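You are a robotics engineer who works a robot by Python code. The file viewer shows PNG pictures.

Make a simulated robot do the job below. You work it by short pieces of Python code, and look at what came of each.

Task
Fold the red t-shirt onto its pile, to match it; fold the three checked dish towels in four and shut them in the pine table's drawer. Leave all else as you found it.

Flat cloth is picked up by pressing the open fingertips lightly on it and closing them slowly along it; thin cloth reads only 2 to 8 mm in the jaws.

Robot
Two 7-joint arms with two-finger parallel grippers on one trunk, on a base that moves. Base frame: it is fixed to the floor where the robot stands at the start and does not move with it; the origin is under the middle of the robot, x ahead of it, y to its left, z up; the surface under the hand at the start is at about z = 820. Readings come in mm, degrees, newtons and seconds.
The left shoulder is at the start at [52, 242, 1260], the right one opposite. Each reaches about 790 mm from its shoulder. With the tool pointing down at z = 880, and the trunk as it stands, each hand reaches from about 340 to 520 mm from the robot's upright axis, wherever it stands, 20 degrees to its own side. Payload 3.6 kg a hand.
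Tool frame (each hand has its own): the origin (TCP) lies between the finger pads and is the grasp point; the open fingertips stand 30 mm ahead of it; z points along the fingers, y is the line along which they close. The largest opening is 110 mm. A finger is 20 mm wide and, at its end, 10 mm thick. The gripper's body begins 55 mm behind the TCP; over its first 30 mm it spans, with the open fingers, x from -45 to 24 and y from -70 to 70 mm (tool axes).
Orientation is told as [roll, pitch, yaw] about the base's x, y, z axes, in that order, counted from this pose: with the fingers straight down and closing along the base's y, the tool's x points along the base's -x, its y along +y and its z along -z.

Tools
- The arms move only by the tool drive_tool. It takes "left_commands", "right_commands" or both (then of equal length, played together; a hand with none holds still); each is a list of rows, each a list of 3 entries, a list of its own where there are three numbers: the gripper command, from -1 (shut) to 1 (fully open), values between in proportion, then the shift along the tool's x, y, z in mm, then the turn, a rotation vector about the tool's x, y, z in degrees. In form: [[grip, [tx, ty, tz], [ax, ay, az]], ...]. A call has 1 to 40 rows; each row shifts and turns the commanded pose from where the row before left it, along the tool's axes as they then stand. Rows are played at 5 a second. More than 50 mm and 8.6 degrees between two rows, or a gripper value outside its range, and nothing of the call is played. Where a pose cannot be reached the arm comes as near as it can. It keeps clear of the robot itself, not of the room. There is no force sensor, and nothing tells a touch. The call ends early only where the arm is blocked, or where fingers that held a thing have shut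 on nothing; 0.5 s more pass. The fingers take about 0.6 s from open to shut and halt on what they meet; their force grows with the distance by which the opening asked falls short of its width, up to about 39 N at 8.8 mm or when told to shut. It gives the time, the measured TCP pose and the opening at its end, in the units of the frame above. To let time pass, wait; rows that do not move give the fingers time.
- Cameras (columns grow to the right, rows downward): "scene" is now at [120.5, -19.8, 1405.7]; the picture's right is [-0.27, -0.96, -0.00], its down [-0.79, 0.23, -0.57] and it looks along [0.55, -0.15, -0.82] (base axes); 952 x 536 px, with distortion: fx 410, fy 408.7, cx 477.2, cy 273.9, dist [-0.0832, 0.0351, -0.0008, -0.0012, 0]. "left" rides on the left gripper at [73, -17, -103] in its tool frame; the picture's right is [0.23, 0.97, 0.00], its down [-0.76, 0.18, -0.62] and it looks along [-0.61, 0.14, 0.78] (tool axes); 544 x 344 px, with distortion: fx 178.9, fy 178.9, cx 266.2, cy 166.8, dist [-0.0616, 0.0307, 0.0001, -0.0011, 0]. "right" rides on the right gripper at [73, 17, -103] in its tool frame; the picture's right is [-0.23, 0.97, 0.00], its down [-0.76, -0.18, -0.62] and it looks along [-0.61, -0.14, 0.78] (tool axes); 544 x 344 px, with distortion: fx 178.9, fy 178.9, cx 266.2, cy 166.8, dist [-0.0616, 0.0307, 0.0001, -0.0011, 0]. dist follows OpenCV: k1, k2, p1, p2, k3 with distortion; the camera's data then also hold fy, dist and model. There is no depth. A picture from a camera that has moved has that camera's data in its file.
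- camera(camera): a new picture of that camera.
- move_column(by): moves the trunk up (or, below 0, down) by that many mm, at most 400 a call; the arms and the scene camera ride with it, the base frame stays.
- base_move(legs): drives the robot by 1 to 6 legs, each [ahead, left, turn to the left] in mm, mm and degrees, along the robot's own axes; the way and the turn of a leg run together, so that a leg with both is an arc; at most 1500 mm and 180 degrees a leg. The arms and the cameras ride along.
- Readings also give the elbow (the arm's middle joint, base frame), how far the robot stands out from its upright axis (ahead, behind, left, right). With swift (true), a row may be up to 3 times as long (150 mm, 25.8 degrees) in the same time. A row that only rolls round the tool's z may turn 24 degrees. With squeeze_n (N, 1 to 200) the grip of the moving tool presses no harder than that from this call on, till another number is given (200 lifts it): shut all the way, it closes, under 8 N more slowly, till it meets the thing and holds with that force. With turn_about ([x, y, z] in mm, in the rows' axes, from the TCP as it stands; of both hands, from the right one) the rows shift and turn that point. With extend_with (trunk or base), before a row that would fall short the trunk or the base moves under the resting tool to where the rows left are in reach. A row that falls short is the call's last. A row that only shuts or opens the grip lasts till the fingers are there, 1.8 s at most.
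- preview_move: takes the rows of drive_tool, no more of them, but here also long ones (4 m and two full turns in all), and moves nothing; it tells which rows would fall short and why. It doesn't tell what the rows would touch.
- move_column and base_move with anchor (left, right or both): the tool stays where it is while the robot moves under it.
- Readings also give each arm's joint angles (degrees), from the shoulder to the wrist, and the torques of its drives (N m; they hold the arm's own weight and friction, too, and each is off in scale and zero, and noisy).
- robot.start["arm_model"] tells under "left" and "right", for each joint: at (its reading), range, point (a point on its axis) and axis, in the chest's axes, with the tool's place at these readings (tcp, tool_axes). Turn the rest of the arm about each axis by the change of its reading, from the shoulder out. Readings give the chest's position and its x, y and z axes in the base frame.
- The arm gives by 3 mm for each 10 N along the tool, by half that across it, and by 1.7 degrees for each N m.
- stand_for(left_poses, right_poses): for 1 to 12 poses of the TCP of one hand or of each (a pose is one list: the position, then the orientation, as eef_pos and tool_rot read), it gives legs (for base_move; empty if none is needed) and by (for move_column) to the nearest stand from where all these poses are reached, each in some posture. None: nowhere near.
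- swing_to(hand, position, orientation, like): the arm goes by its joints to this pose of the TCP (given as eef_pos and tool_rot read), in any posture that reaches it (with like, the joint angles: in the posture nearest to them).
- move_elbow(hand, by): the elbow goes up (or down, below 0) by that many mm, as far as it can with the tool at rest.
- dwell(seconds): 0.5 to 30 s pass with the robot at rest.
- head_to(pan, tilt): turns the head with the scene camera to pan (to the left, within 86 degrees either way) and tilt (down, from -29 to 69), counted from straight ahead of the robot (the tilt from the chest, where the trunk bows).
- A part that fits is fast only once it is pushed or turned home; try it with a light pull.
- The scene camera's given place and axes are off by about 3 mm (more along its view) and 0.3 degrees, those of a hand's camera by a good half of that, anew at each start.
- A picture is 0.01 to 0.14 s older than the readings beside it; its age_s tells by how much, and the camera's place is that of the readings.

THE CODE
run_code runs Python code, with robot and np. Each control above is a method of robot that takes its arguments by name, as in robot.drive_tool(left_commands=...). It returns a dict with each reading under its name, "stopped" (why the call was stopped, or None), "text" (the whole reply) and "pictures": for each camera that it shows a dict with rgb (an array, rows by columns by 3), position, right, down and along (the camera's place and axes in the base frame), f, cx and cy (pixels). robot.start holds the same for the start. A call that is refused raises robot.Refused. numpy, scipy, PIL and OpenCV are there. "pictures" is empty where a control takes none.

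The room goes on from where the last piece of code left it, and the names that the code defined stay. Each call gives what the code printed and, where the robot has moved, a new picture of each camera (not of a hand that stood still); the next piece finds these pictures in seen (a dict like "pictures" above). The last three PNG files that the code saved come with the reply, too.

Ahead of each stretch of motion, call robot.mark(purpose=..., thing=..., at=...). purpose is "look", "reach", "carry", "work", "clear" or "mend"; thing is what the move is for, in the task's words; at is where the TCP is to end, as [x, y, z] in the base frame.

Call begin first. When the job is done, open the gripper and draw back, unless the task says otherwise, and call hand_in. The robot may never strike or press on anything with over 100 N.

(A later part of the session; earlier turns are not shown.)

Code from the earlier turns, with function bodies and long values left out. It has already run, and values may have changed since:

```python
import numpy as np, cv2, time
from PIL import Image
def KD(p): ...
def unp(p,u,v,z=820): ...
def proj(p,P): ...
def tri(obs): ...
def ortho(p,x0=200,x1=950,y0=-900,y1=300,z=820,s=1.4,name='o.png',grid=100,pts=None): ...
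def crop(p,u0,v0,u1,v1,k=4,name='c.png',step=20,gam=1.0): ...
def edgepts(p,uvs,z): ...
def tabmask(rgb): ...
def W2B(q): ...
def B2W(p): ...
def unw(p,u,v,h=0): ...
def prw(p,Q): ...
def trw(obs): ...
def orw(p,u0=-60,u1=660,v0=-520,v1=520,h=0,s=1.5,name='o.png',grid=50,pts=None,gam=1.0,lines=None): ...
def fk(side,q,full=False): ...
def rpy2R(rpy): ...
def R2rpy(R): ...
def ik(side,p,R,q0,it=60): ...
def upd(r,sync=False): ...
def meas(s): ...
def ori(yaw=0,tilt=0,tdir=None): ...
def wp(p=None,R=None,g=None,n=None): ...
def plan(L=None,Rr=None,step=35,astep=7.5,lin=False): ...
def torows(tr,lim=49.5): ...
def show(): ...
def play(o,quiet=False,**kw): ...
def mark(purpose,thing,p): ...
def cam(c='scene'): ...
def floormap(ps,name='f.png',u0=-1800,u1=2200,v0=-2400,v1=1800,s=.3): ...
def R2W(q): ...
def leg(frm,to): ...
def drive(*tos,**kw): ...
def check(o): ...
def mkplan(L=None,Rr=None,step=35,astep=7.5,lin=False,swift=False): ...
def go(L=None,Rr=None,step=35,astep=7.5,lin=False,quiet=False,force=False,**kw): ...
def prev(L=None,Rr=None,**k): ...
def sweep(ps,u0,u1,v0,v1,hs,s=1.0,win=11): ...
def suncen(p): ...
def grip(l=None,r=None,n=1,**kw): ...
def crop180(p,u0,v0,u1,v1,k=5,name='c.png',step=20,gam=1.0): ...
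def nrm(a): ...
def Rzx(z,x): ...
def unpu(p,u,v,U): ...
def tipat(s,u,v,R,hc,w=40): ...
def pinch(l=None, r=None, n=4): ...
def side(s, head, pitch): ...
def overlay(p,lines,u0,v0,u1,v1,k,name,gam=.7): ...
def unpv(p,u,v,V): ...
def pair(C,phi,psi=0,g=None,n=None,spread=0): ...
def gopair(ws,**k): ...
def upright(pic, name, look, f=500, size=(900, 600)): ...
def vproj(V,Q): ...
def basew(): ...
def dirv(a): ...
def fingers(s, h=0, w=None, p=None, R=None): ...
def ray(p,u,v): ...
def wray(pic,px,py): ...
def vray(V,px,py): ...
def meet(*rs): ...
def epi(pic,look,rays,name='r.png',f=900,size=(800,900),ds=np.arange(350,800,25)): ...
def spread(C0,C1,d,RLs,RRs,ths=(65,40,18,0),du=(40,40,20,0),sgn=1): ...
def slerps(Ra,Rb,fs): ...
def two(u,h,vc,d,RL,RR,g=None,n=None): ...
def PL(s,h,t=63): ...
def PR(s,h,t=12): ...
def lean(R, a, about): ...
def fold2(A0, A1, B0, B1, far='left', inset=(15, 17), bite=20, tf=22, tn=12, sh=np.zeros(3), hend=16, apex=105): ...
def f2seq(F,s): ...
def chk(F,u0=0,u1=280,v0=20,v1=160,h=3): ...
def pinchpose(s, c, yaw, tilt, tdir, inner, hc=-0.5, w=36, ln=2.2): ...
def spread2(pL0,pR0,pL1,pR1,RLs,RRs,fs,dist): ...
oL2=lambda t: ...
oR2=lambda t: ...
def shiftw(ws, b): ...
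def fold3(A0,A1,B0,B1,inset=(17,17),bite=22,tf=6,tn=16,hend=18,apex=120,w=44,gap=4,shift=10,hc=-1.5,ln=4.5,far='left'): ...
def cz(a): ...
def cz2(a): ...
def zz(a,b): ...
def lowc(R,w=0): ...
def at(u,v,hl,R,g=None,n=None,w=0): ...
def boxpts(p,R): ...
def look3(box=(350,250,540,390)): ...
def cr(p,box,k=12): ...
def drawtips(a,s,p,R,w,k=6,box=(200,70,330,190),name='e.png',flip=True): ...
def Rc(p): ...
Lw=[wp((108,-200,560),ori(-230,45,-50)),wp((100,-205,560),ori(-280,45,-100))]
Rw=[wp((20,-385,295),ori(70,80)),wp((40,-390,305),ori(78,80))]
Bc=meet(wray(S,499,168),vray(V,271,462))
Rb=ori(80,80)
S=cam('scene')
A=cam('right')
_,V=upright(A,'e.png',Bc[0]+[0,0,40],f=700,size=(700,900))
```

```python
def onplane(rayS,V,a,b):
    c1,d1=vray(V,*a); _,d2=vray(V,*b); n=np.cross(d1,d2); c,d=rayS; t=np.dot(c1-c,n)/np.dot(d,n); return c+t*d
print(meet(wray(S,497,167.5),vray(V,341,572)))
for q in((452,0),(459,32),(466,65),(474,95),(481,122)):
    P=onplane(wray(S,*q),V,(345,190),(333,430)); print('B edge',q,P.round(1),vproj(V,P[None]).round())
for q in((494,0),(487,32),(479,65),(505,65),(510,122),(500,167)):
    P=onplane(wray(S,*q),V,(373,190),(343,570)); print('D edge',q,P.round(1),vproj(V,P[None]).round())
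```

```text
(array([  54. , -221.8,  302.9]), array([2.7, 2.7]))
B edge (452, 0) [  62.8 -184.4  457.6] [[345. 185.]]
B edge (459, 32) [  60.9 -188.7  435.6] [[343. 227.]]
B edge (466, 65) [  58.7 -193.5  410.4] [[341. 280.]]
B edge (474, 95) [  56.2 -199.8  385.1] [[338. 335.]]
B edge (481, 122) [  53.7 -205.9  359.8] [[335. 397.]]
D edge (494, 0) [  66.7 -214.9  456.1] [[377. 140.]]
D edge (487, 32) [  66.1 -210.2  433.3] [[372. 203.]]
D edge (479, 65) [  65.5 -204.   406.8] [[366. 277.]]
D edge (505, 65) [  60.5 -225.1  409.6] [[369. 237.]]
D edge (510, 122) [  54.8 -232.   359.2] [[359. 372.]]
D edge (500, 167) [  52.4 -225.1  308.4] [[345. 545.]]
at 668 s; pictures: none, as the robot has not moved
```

```python
Rb=ori(72,82)
mark('reach','orange checked dish towel',(48,-195,316))
Rw=[wp((24,-240,400),Rb,g=36),wp((31,-200,425)),wp((51,-193.5,425),n=3)]
if prev(None,Rw+[wp((54,-166,425)),wp((44,-190,316))],step=25):
    go(None,Rw,step=25)
    S=cam('scene'); crop(S,380,0,680,240,k=4,name='c.png',gam=.75)
    A=cam('right'); drawtips(A,'right',np.array([54,-166.5,425]),Rb,36)
```

```text
16 rows: every row is in reach
left tip [  99.7 -203.3  560.9] err [-0.3  1.7  0.9] ang 0.2 w 1.8 q [  99    3  -26   62  153 -149 -151] elb [-26.  45. 490.]
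right tip [  50.9 -193.2  425.3] err [-0.1  0.3  0.3] ang 0.2 w 35.9 q [ 55  37 -39 127  90 -52  13] elb [-117. -616.  291.]
at 671 s; pictures: scene, right, c.png, e.png
```

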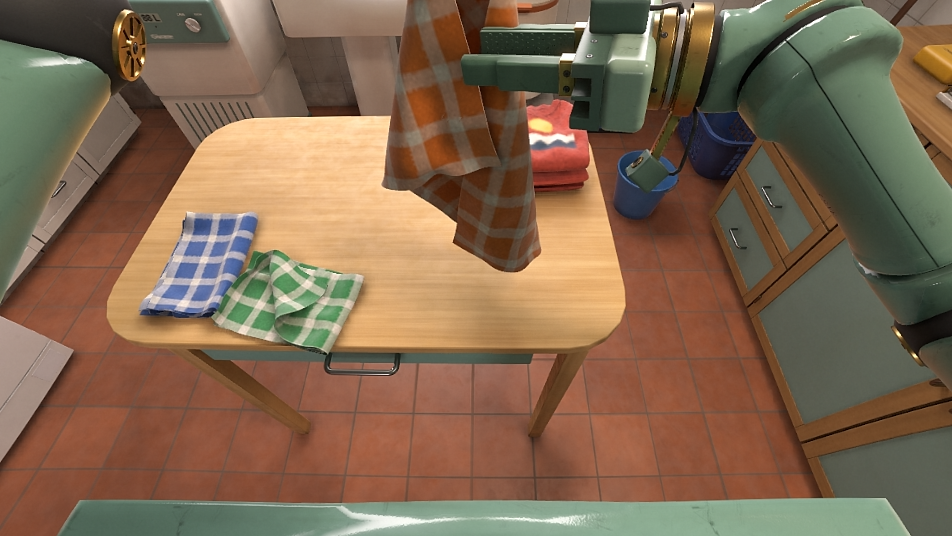

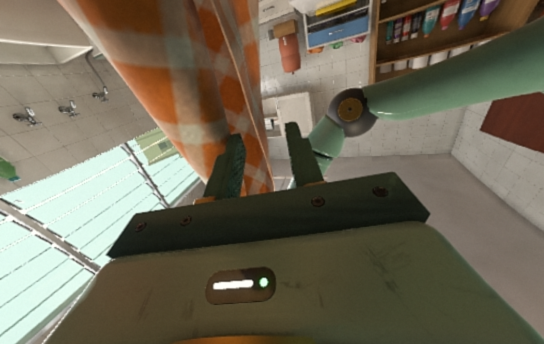

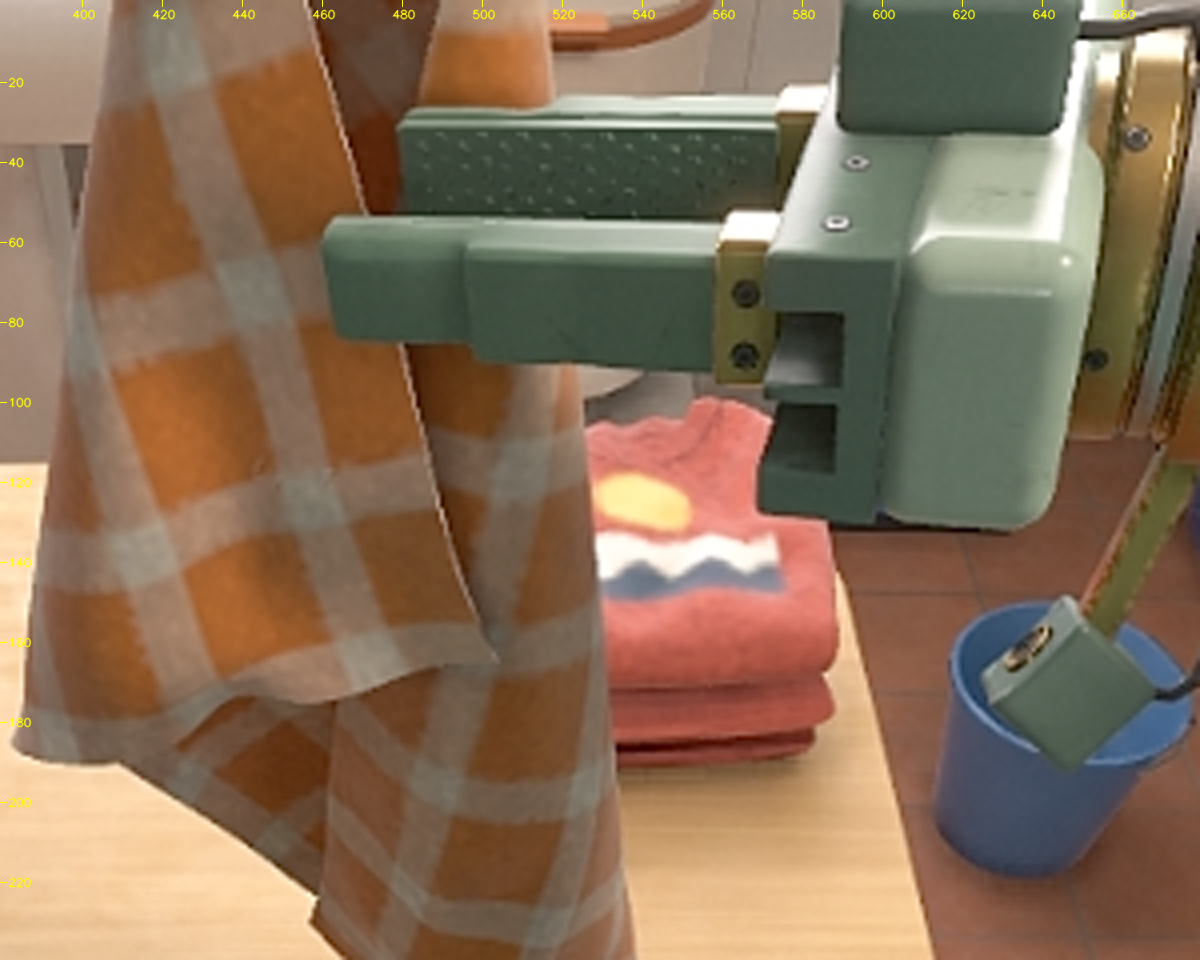

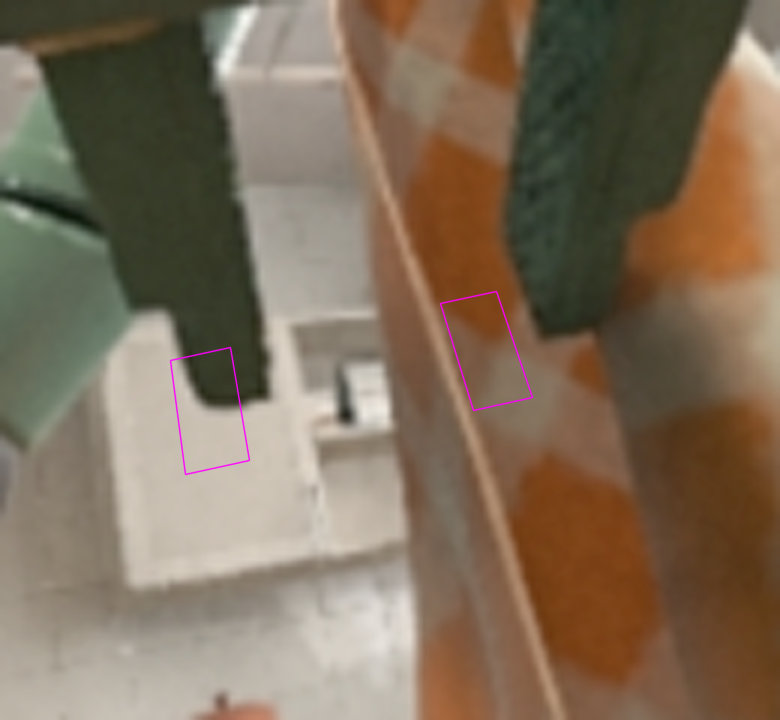

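```python
Rb=ori(84,84)
Rw=[wp((57,-174,420),ori(80,83)),wp((55,-188,365),Rb),wp((53,-201,322))]
go(None,Rw,step=16)
S=cam('scene'); crop(S,400,60,620,240,k=5,name='c.png',gam=.75,step=10)
A=cam('right'); crop(A,200,70,330,190,k=7,name='e.png',gam=.75,step=10)
```

```text
left tip [  99.6 -203.5  561. ] err [-0.4  1.5  1. ] ang 0.2 w 1.8 q [  99    3  -26   62  153 -149 -151] elb [-26.  45. 490.]
right tip [  53.8 -201.3  322.6] err [ 0.8 -0.3  0.6] ang 0.4 w 35.9 q [ 40  34 -36 114 118 -55 -30] elb [-161. -604.  232.]
at 675 s; pictures: scene, right, c.png, e.png
```

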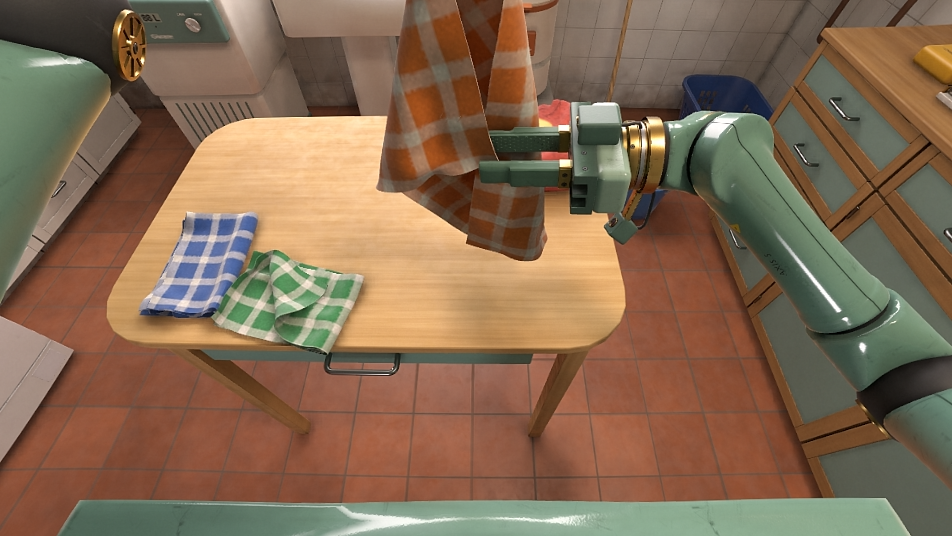

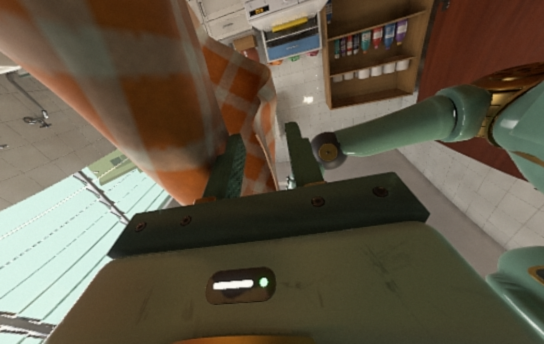

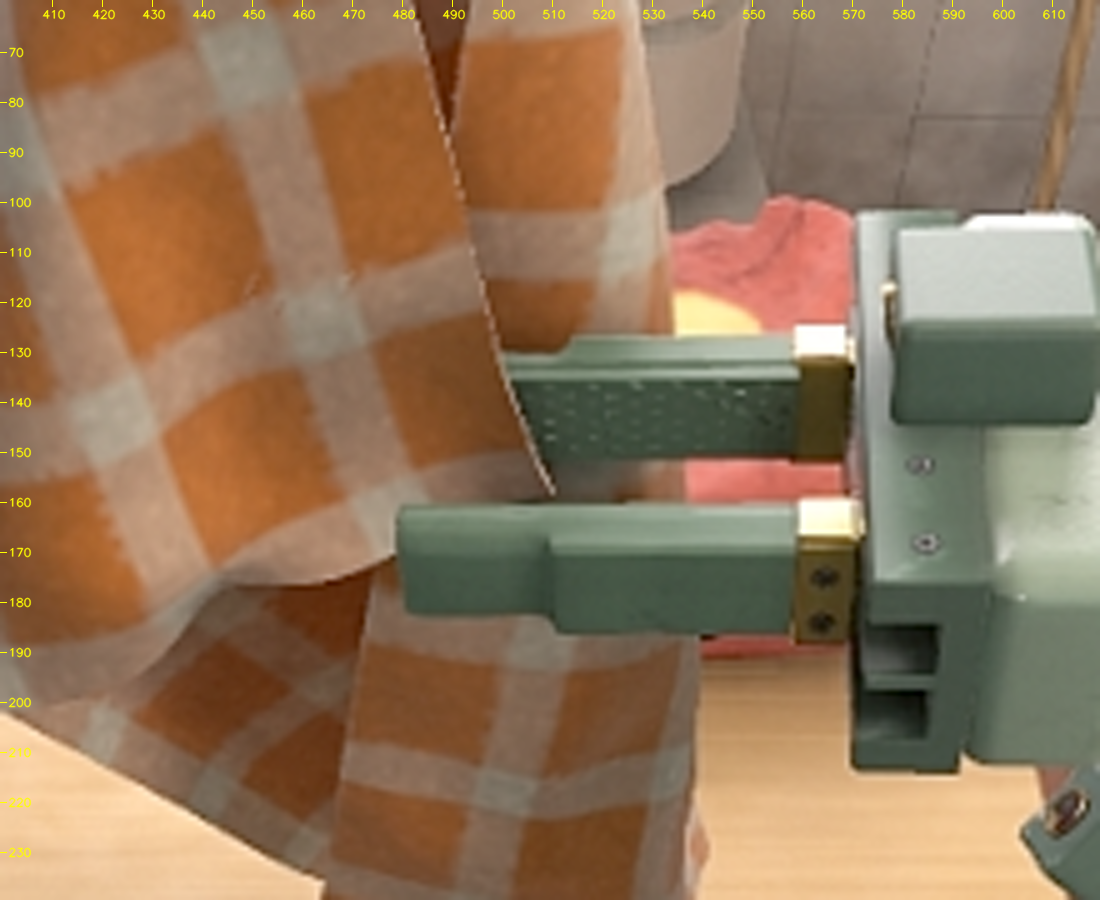

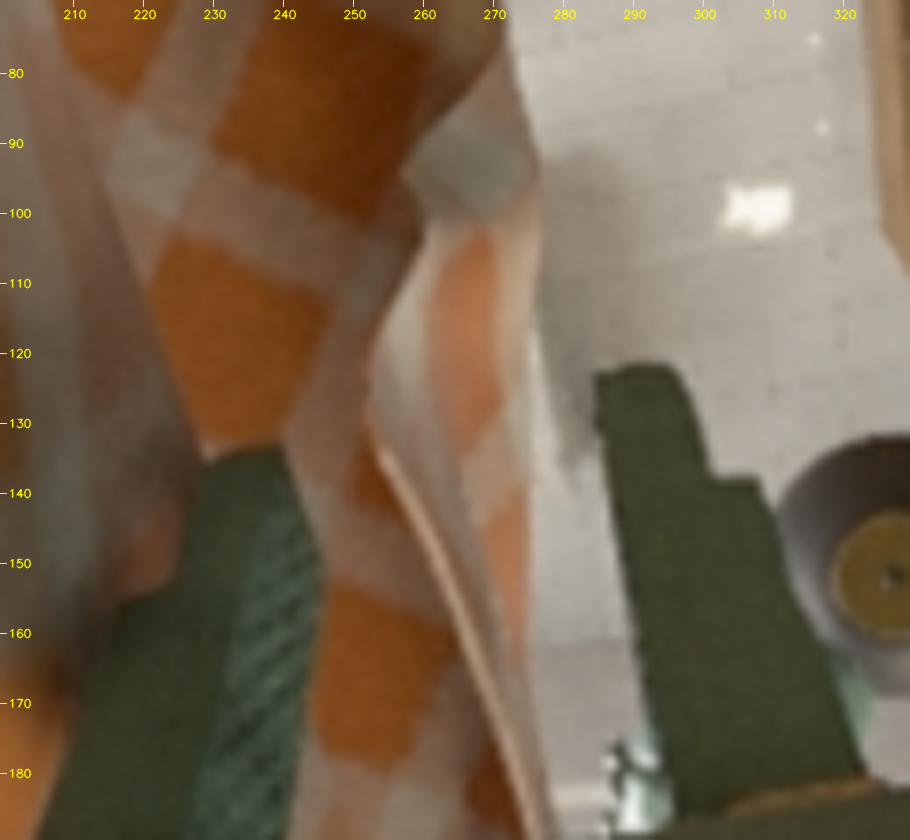

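```python
Bc=meet(wray(S,510,158.5),wray(A,254,133)); print(Bc)
Rb=ori(86,74); Gb=Bc[0]+22*Rb[:,2]-12*Rb[:,0]; print(Gb, meas('right')[0])
Gb[0]=min(Gb[0],58)
go(None,[wp(Gb,Rb,n=2),wp(g=0,n=4)])
S=cam('scene'); crop(S,400,60,620,240,k=5,name='c.png',gam=.75,step=10)
A=cam('right'); crop(A,200,70,330,190,k=7,name='e.png',gam=.75,step=10)
```

```text
(array([  56.2, -232.1,  309.3]), array([5.8, 5.8]))
[  57.9 -207.7  314.8] [  53.8 -201.3  322.6]
left tip [  99.7 -203.3  560.9] err [-0.3  1.7  0.9] ang 0.2 w 1.8 q [  99    3  -26   62  153 -149 -151] elb [-26.  45. 490.]
right tip [  58.  -207.9  315.5] err [ 0.1 -0.2  0.7] ang 0.3 w 1.9 q [ 48  37 -41 113 117 -62 -21] elb [-138. -616.  264.]
at 681 s; pictures: scene, right, c.png, e.png
```

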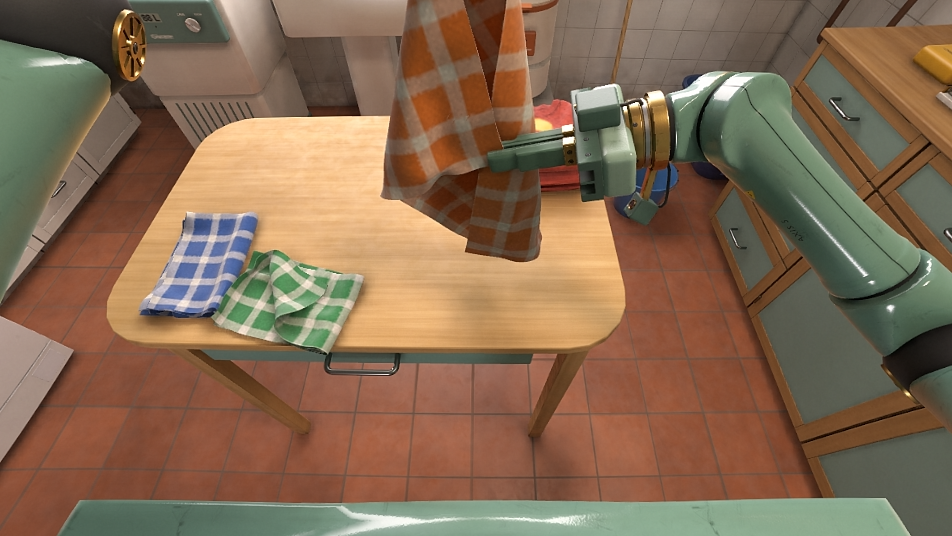

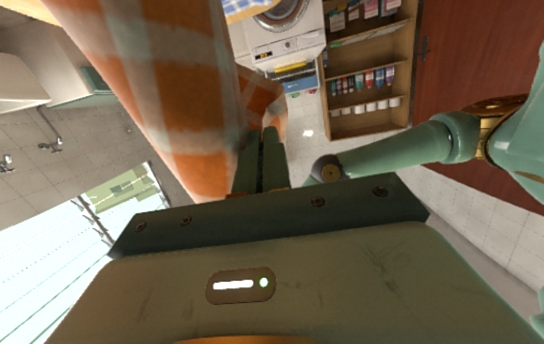

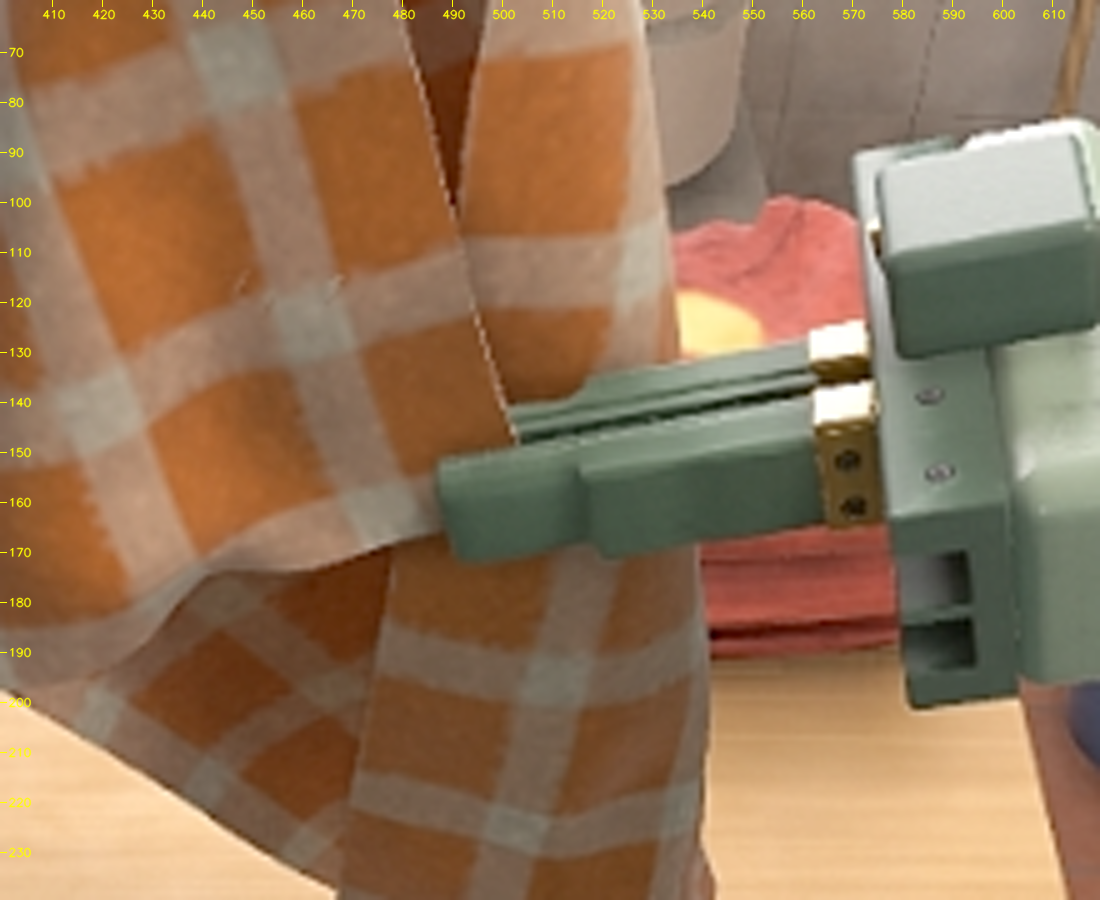

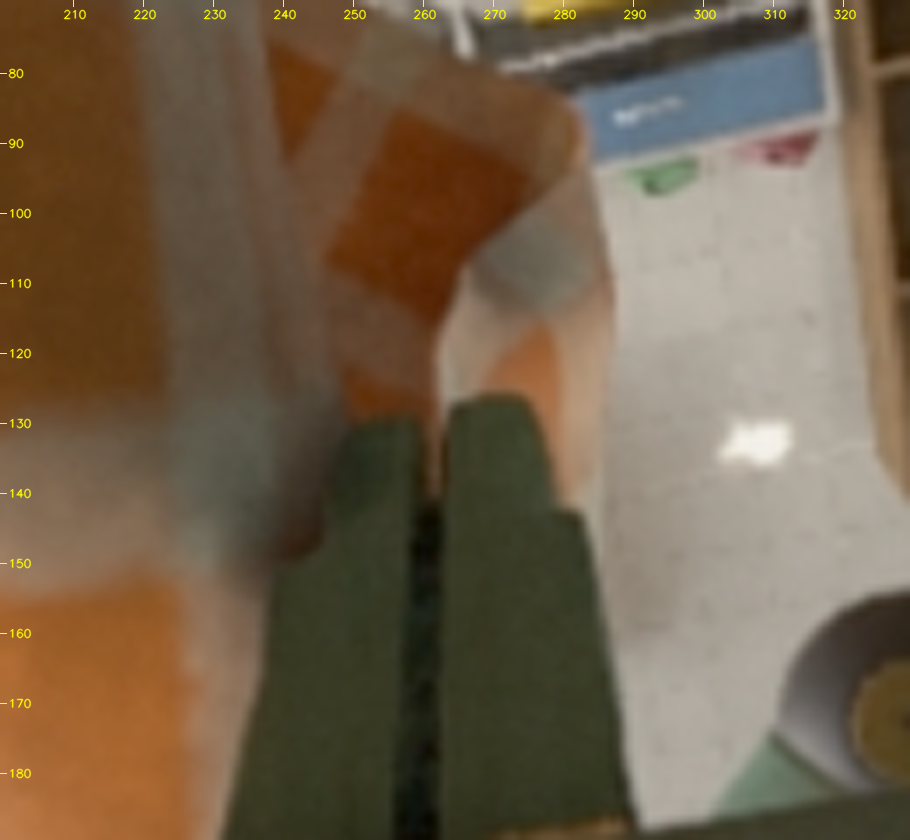

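```python
Lw=[wp((88,-146,568),ori(-215,42,-50)),wp((76,-99,555),ori(-150,38,-10)),wp((65,-77,500),ori(-90,35,-10))]
Rw=[wp((64,-266,360),ori(88,58,80)),wp((66,-312,433),ori(90,42,50)),wp((65,-332,500),ori(90,35,10))]
if prev(Lw,Rw,astep=7):
    mark('work','orange checked dish towel',(65,-77,500))
    go(Lw,Rw,astep=7); upd(robot.dwell(seconds=1.5))
    S=cam('scene'); Image.fromarray(S['rgb']).save('s.png')
    a=cam('left')['rgb'];b=cam('right')['rgb']
    Image.fromarray(np.hstack([cz2(a),cz2(b)])).save('h.png')
```

```text
27 rows: every row is in reach
left tip [ 64.9 -75.8 500.4] err [-0.1  1.2  0.4] ang 0.2 w 1.8 q [ 129   39  -82  114  131 -112   23] elb [-123.  214.  592.]
right tip [  64.4 -331.   500.5] err [-0.6  1.   0.5] ang 0.1 w 1.9 q [ 121   38  -71  114  134 -124   30] elb [-100. -614.  564.]
at 690 s; pictures: scene, right, left, s.png, h.png
```

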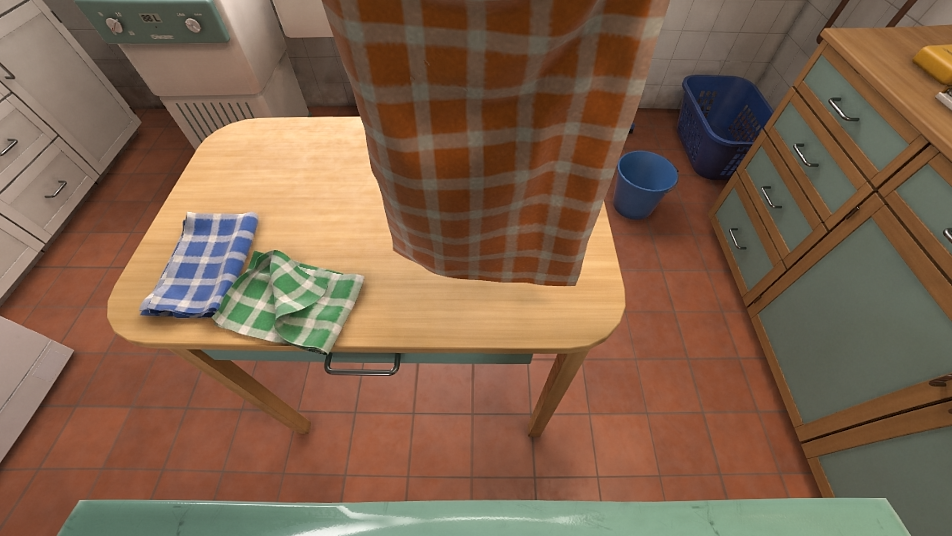

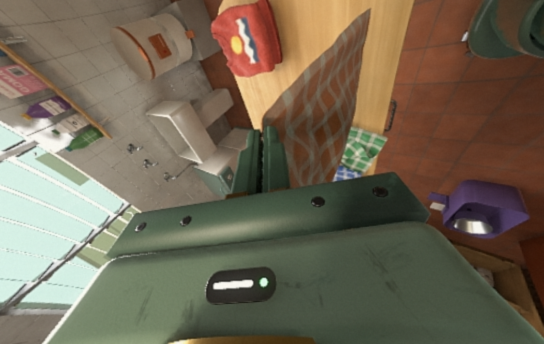

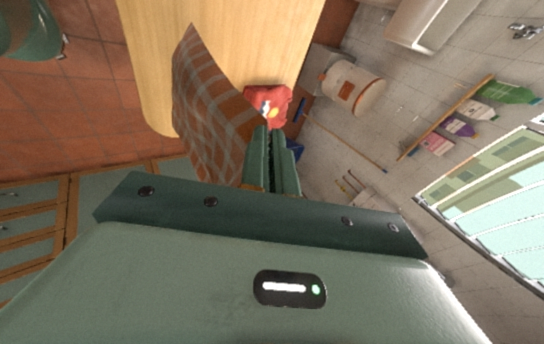

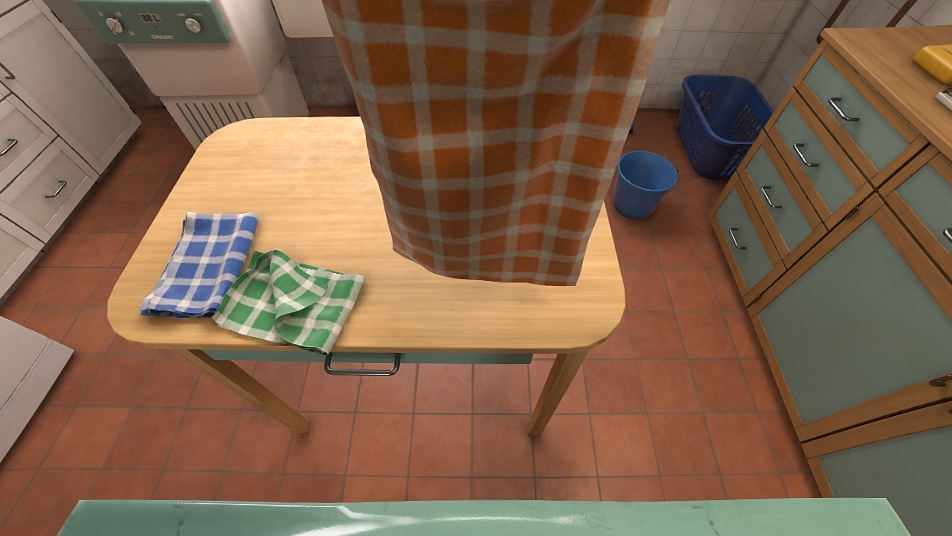

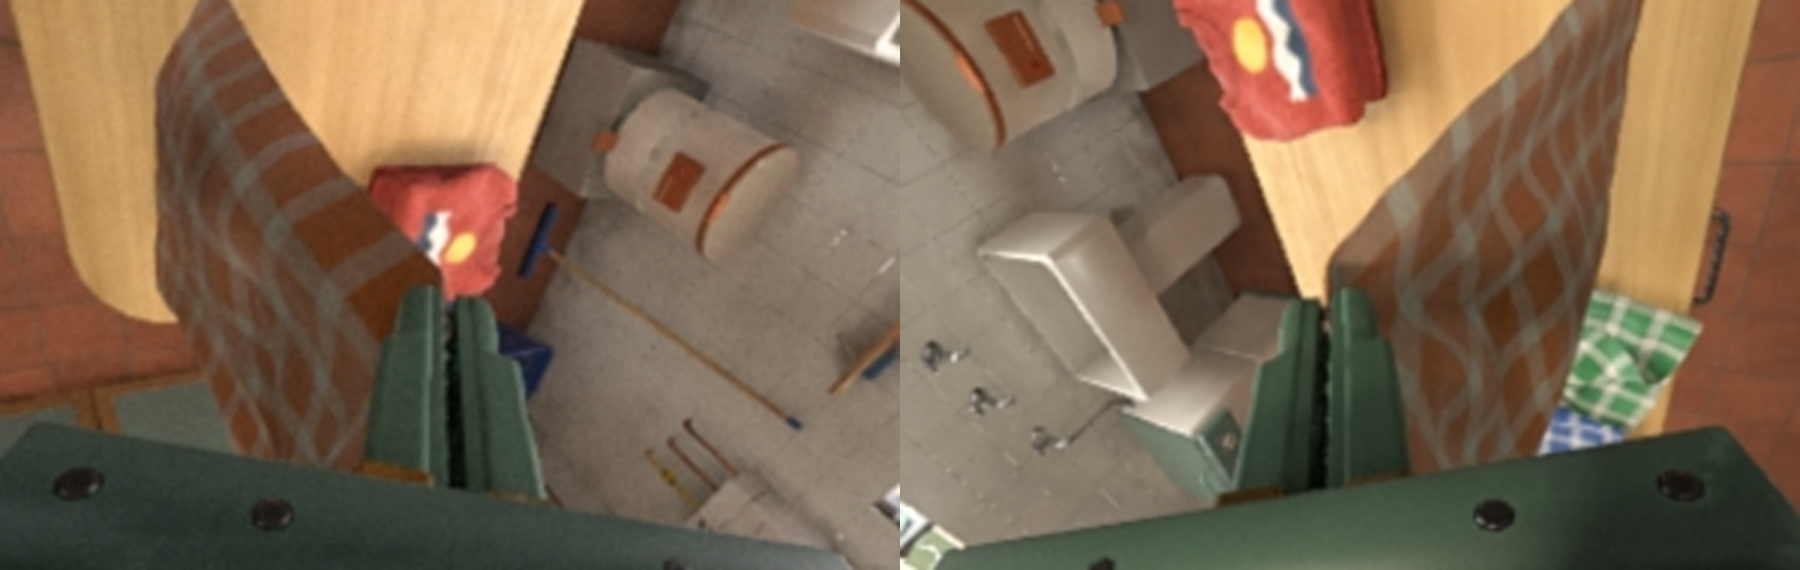

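```python
vc=-208
ws=[two(10,490,vc,258,oL2(30),oR2(30)),two(-55,455,vc,260,oL2(22),oR2(22)),two(-64,360,vc,260,oL2(20),oR2(20)),two(-55,275,vc,260,oL2(22),oR2(22)),two(30,225,vc,260,oL2(22),oR2(22)),two(150,195,vc,260,oL2(28),oR2(28)),two(255,185,vc,260,oL2(36),oR2(36))]
if prev([w[0] for w in ws],[w[1] for w in ws],step=30):
    mark('work','orange checked dish towel',(255,-78,185))
    gopair(ws,step=30)
    S=cam('scene'); Image.fromarray(S['rgb']).save('s.png'); orw(S,-80,300,-450,40,h=0,s=2,name='o.png')
```

```text
25 rows: left hand would fall short: row 11, 12 (row 11: joint 4 at its end (1 is at the shoulder); short by 21.0 mm and 1.0 degrees; another posture of the arm reaches the last pose; with extend_with the robot looks for a place from which the rows are in reach)
right hand would fall short: row 11, 12 (row 11: joint 4 at its end (1 is at the shoulder); short by 32.0 mm and 1.0 degrees; another posture of the arm reaches the last pose; with extend_with the robot looks for a place from which the rows are in reach)
at 690 s; pictures: scene
```

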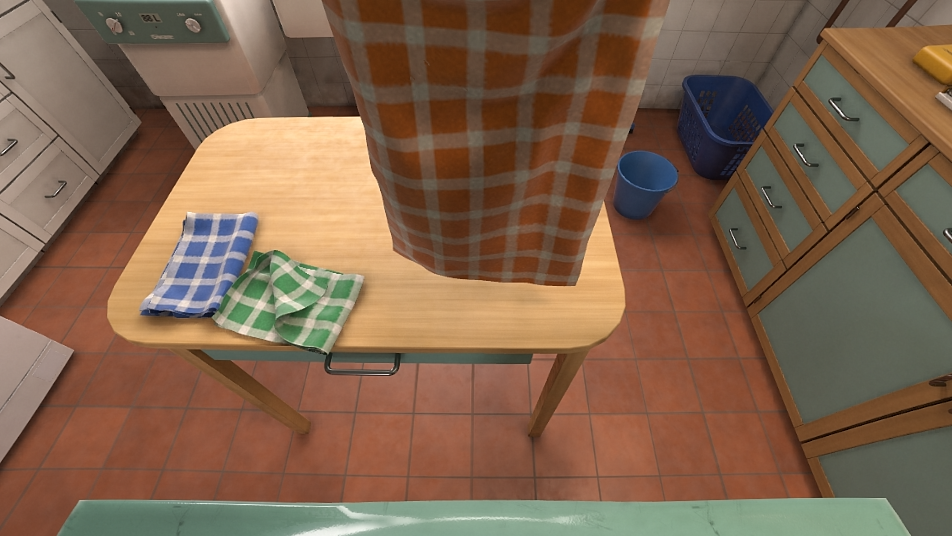

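```python
ws=[two(10,490,vc,258,oL2(28),oR2(28)),two(-52,460,vc,260,oL2(18),oR2(18)),two(-60,385,vc,260,oL2(12),oR2(12)),two(-35,310,vc,260,oL2(10),oR2(10)),two(35,240,vc,260,oL2(14),oR2(14)),two(150,198,vc,260,oL2(25),oR2(25)),two(255,185,vc,260,oL2(36),oR2(36))]
if prev([w[0] for w in ws],[w[1] for w in ws],step=30):
    mark('work','orange checked dish towel',(255,-78,185))
    gopair(ws,step=30)
    S=cam('scene'); Image.fromarray(S['rgb']).save('s.png'); orw(S,-80,300,-450,40,h=0,s=2,name='o.png')
```

```text
24 rows: every row is in reach
left tip [255.5 -76.9 185.2] err [0.5 1.1 0.2] ang 0.2 w 1.8 q [ 88  27 -93  85  73 -79   0] elb [-45. 153. 400.]
right tip [ 254.1 -337.4  185.4] err [-0.9  0.6  0.4] ang 0.2 w 1.9 q [ 78  28 -78  87  69 -88  -3] elb [ -54. -565.  359.]
at 696 s; pictures: scene, right, left, s.png, o.png
```

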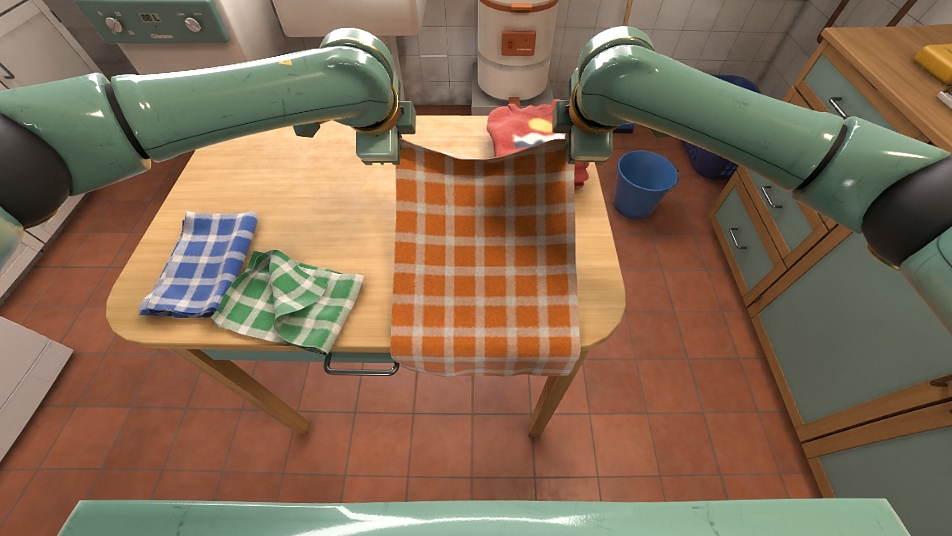

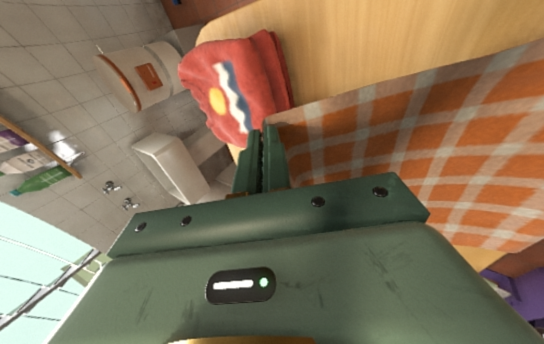

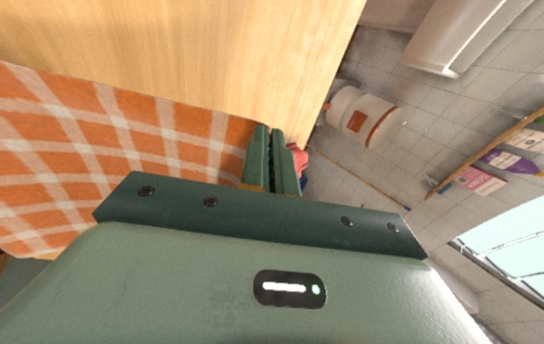

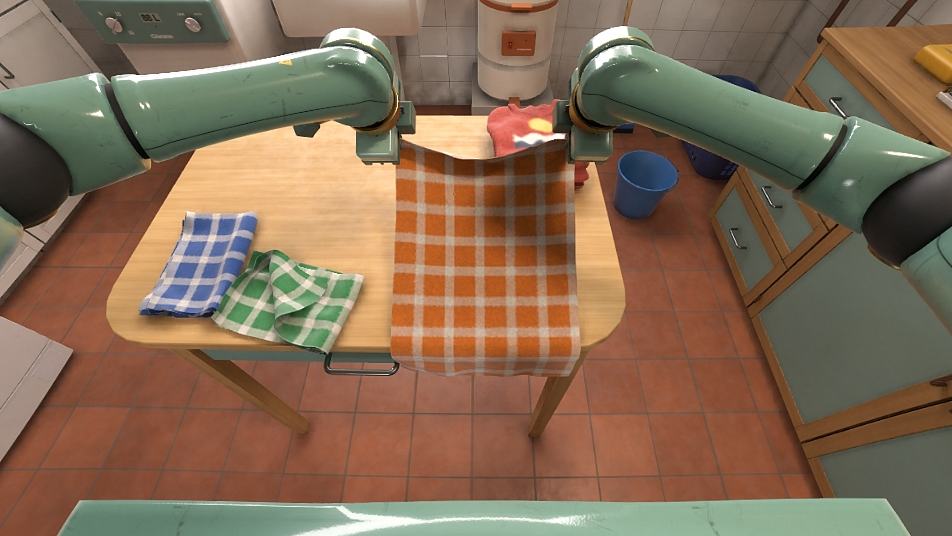

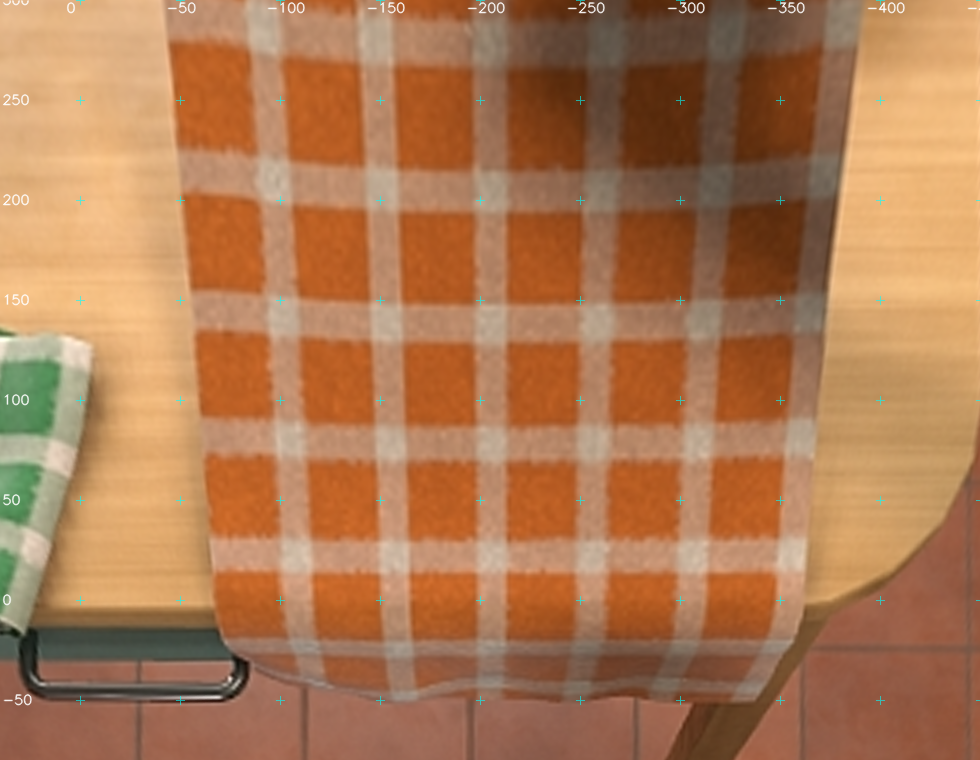

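```python
ws=[two(300,195,vc,262,oL2(40),oR2(40))]
gopair(ws,step=12)
S=cam('scene'); Image.fromarray(S['rgb']).save('s.png'); orw(S,-80,300,-450,40,h=0,s=2,name='o.png')
```

```text
left tip [300.3 -76.5 195.2] err [0.3 0.5 0.2] ang 0.1 w 1.8 q [ 87  23 -91  75  69 -73  -6] elb [-39. 133. 397.]
right tip [ 299.1 -338.1  195.8] err [-0.9  0.9  0.8] ang 0.2 w 1.9 q [ 78  24 -77  77  64 -81 -10] elb [ -46. -544.  361.]
at 698 s; pictures: scene, right, left, s.png, o.png
```

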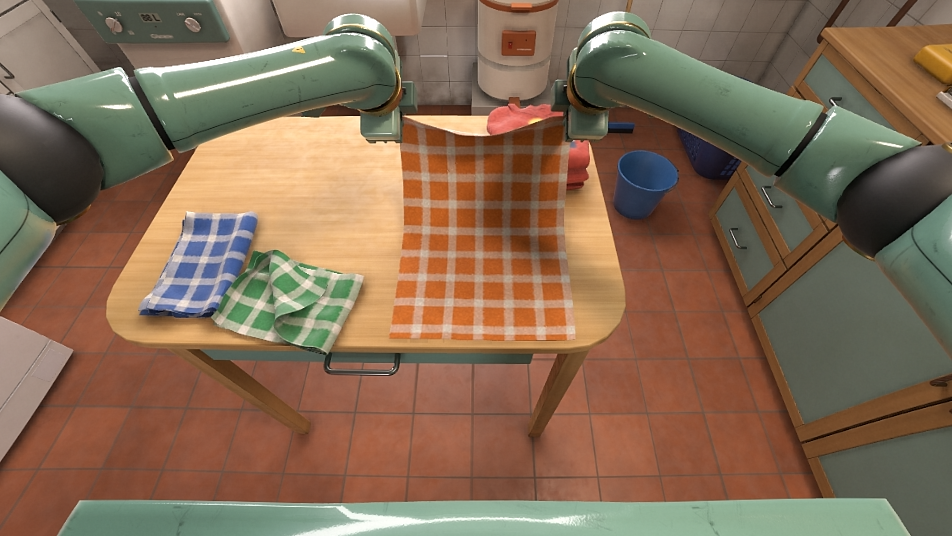

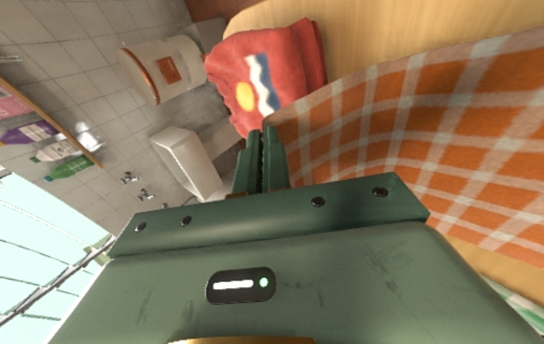

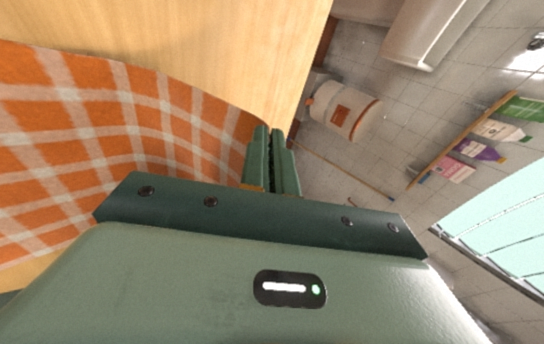

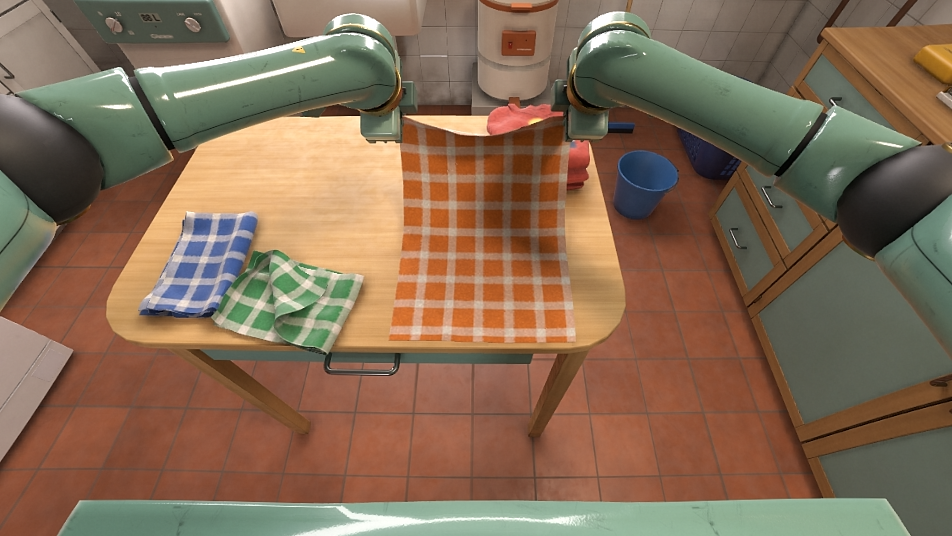

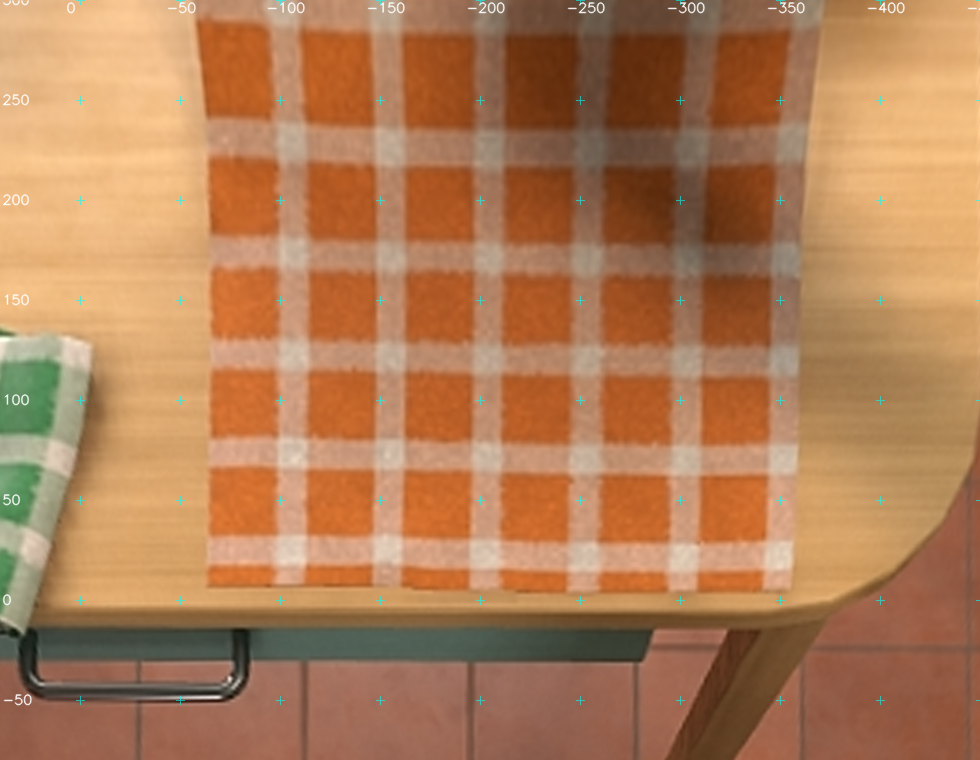

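```python
mark('work','orange checked dish towel',(48,-80,24))
ws=[two(312,195,-210,264,oL2(40),oR2(40),n=2),two(285,170,-212,265,oL2(38),oR2(38)),two(220,150,-213,266,oL2(35),oR2(35)),two(145,118,-213,266,oL2(32),oR2(32)),two(88,68,-213,266,oL2(30),oR2(30)),two(58,30,-213,266,oL2(30),oR2(30))]
gopair(ws,step=24)
S=cam('scene'); Image.fromarray(S['rgb']).save('s.png'); orw(S,-40,280,-420,0,h=3,s=2.5,name='o.png',grid=20)
a=cam('left')['rgb'];b=cam('right')['rgb']
Image.fromarray(np.hstack([cz2(a),cz2(b)])).save('h.png')
```

```text
left tip [ 58.  -78.9  30.2] err [0.  1.1 0.2] ang 0.2 w 1.8 q [  69   34 -104  114   52  -89   32] elb [-92. 192. 315.]
right tip [  56.5 -344.9   30.9] err [-1.5  1.1  0.9] ang 0.2 w 1.9 q [ 56  39 -89 116  50 -93  22] elb [-130. -619.  277.]
at 702 s; pictures: scene, right, left, s.png, o.png, h.png
```

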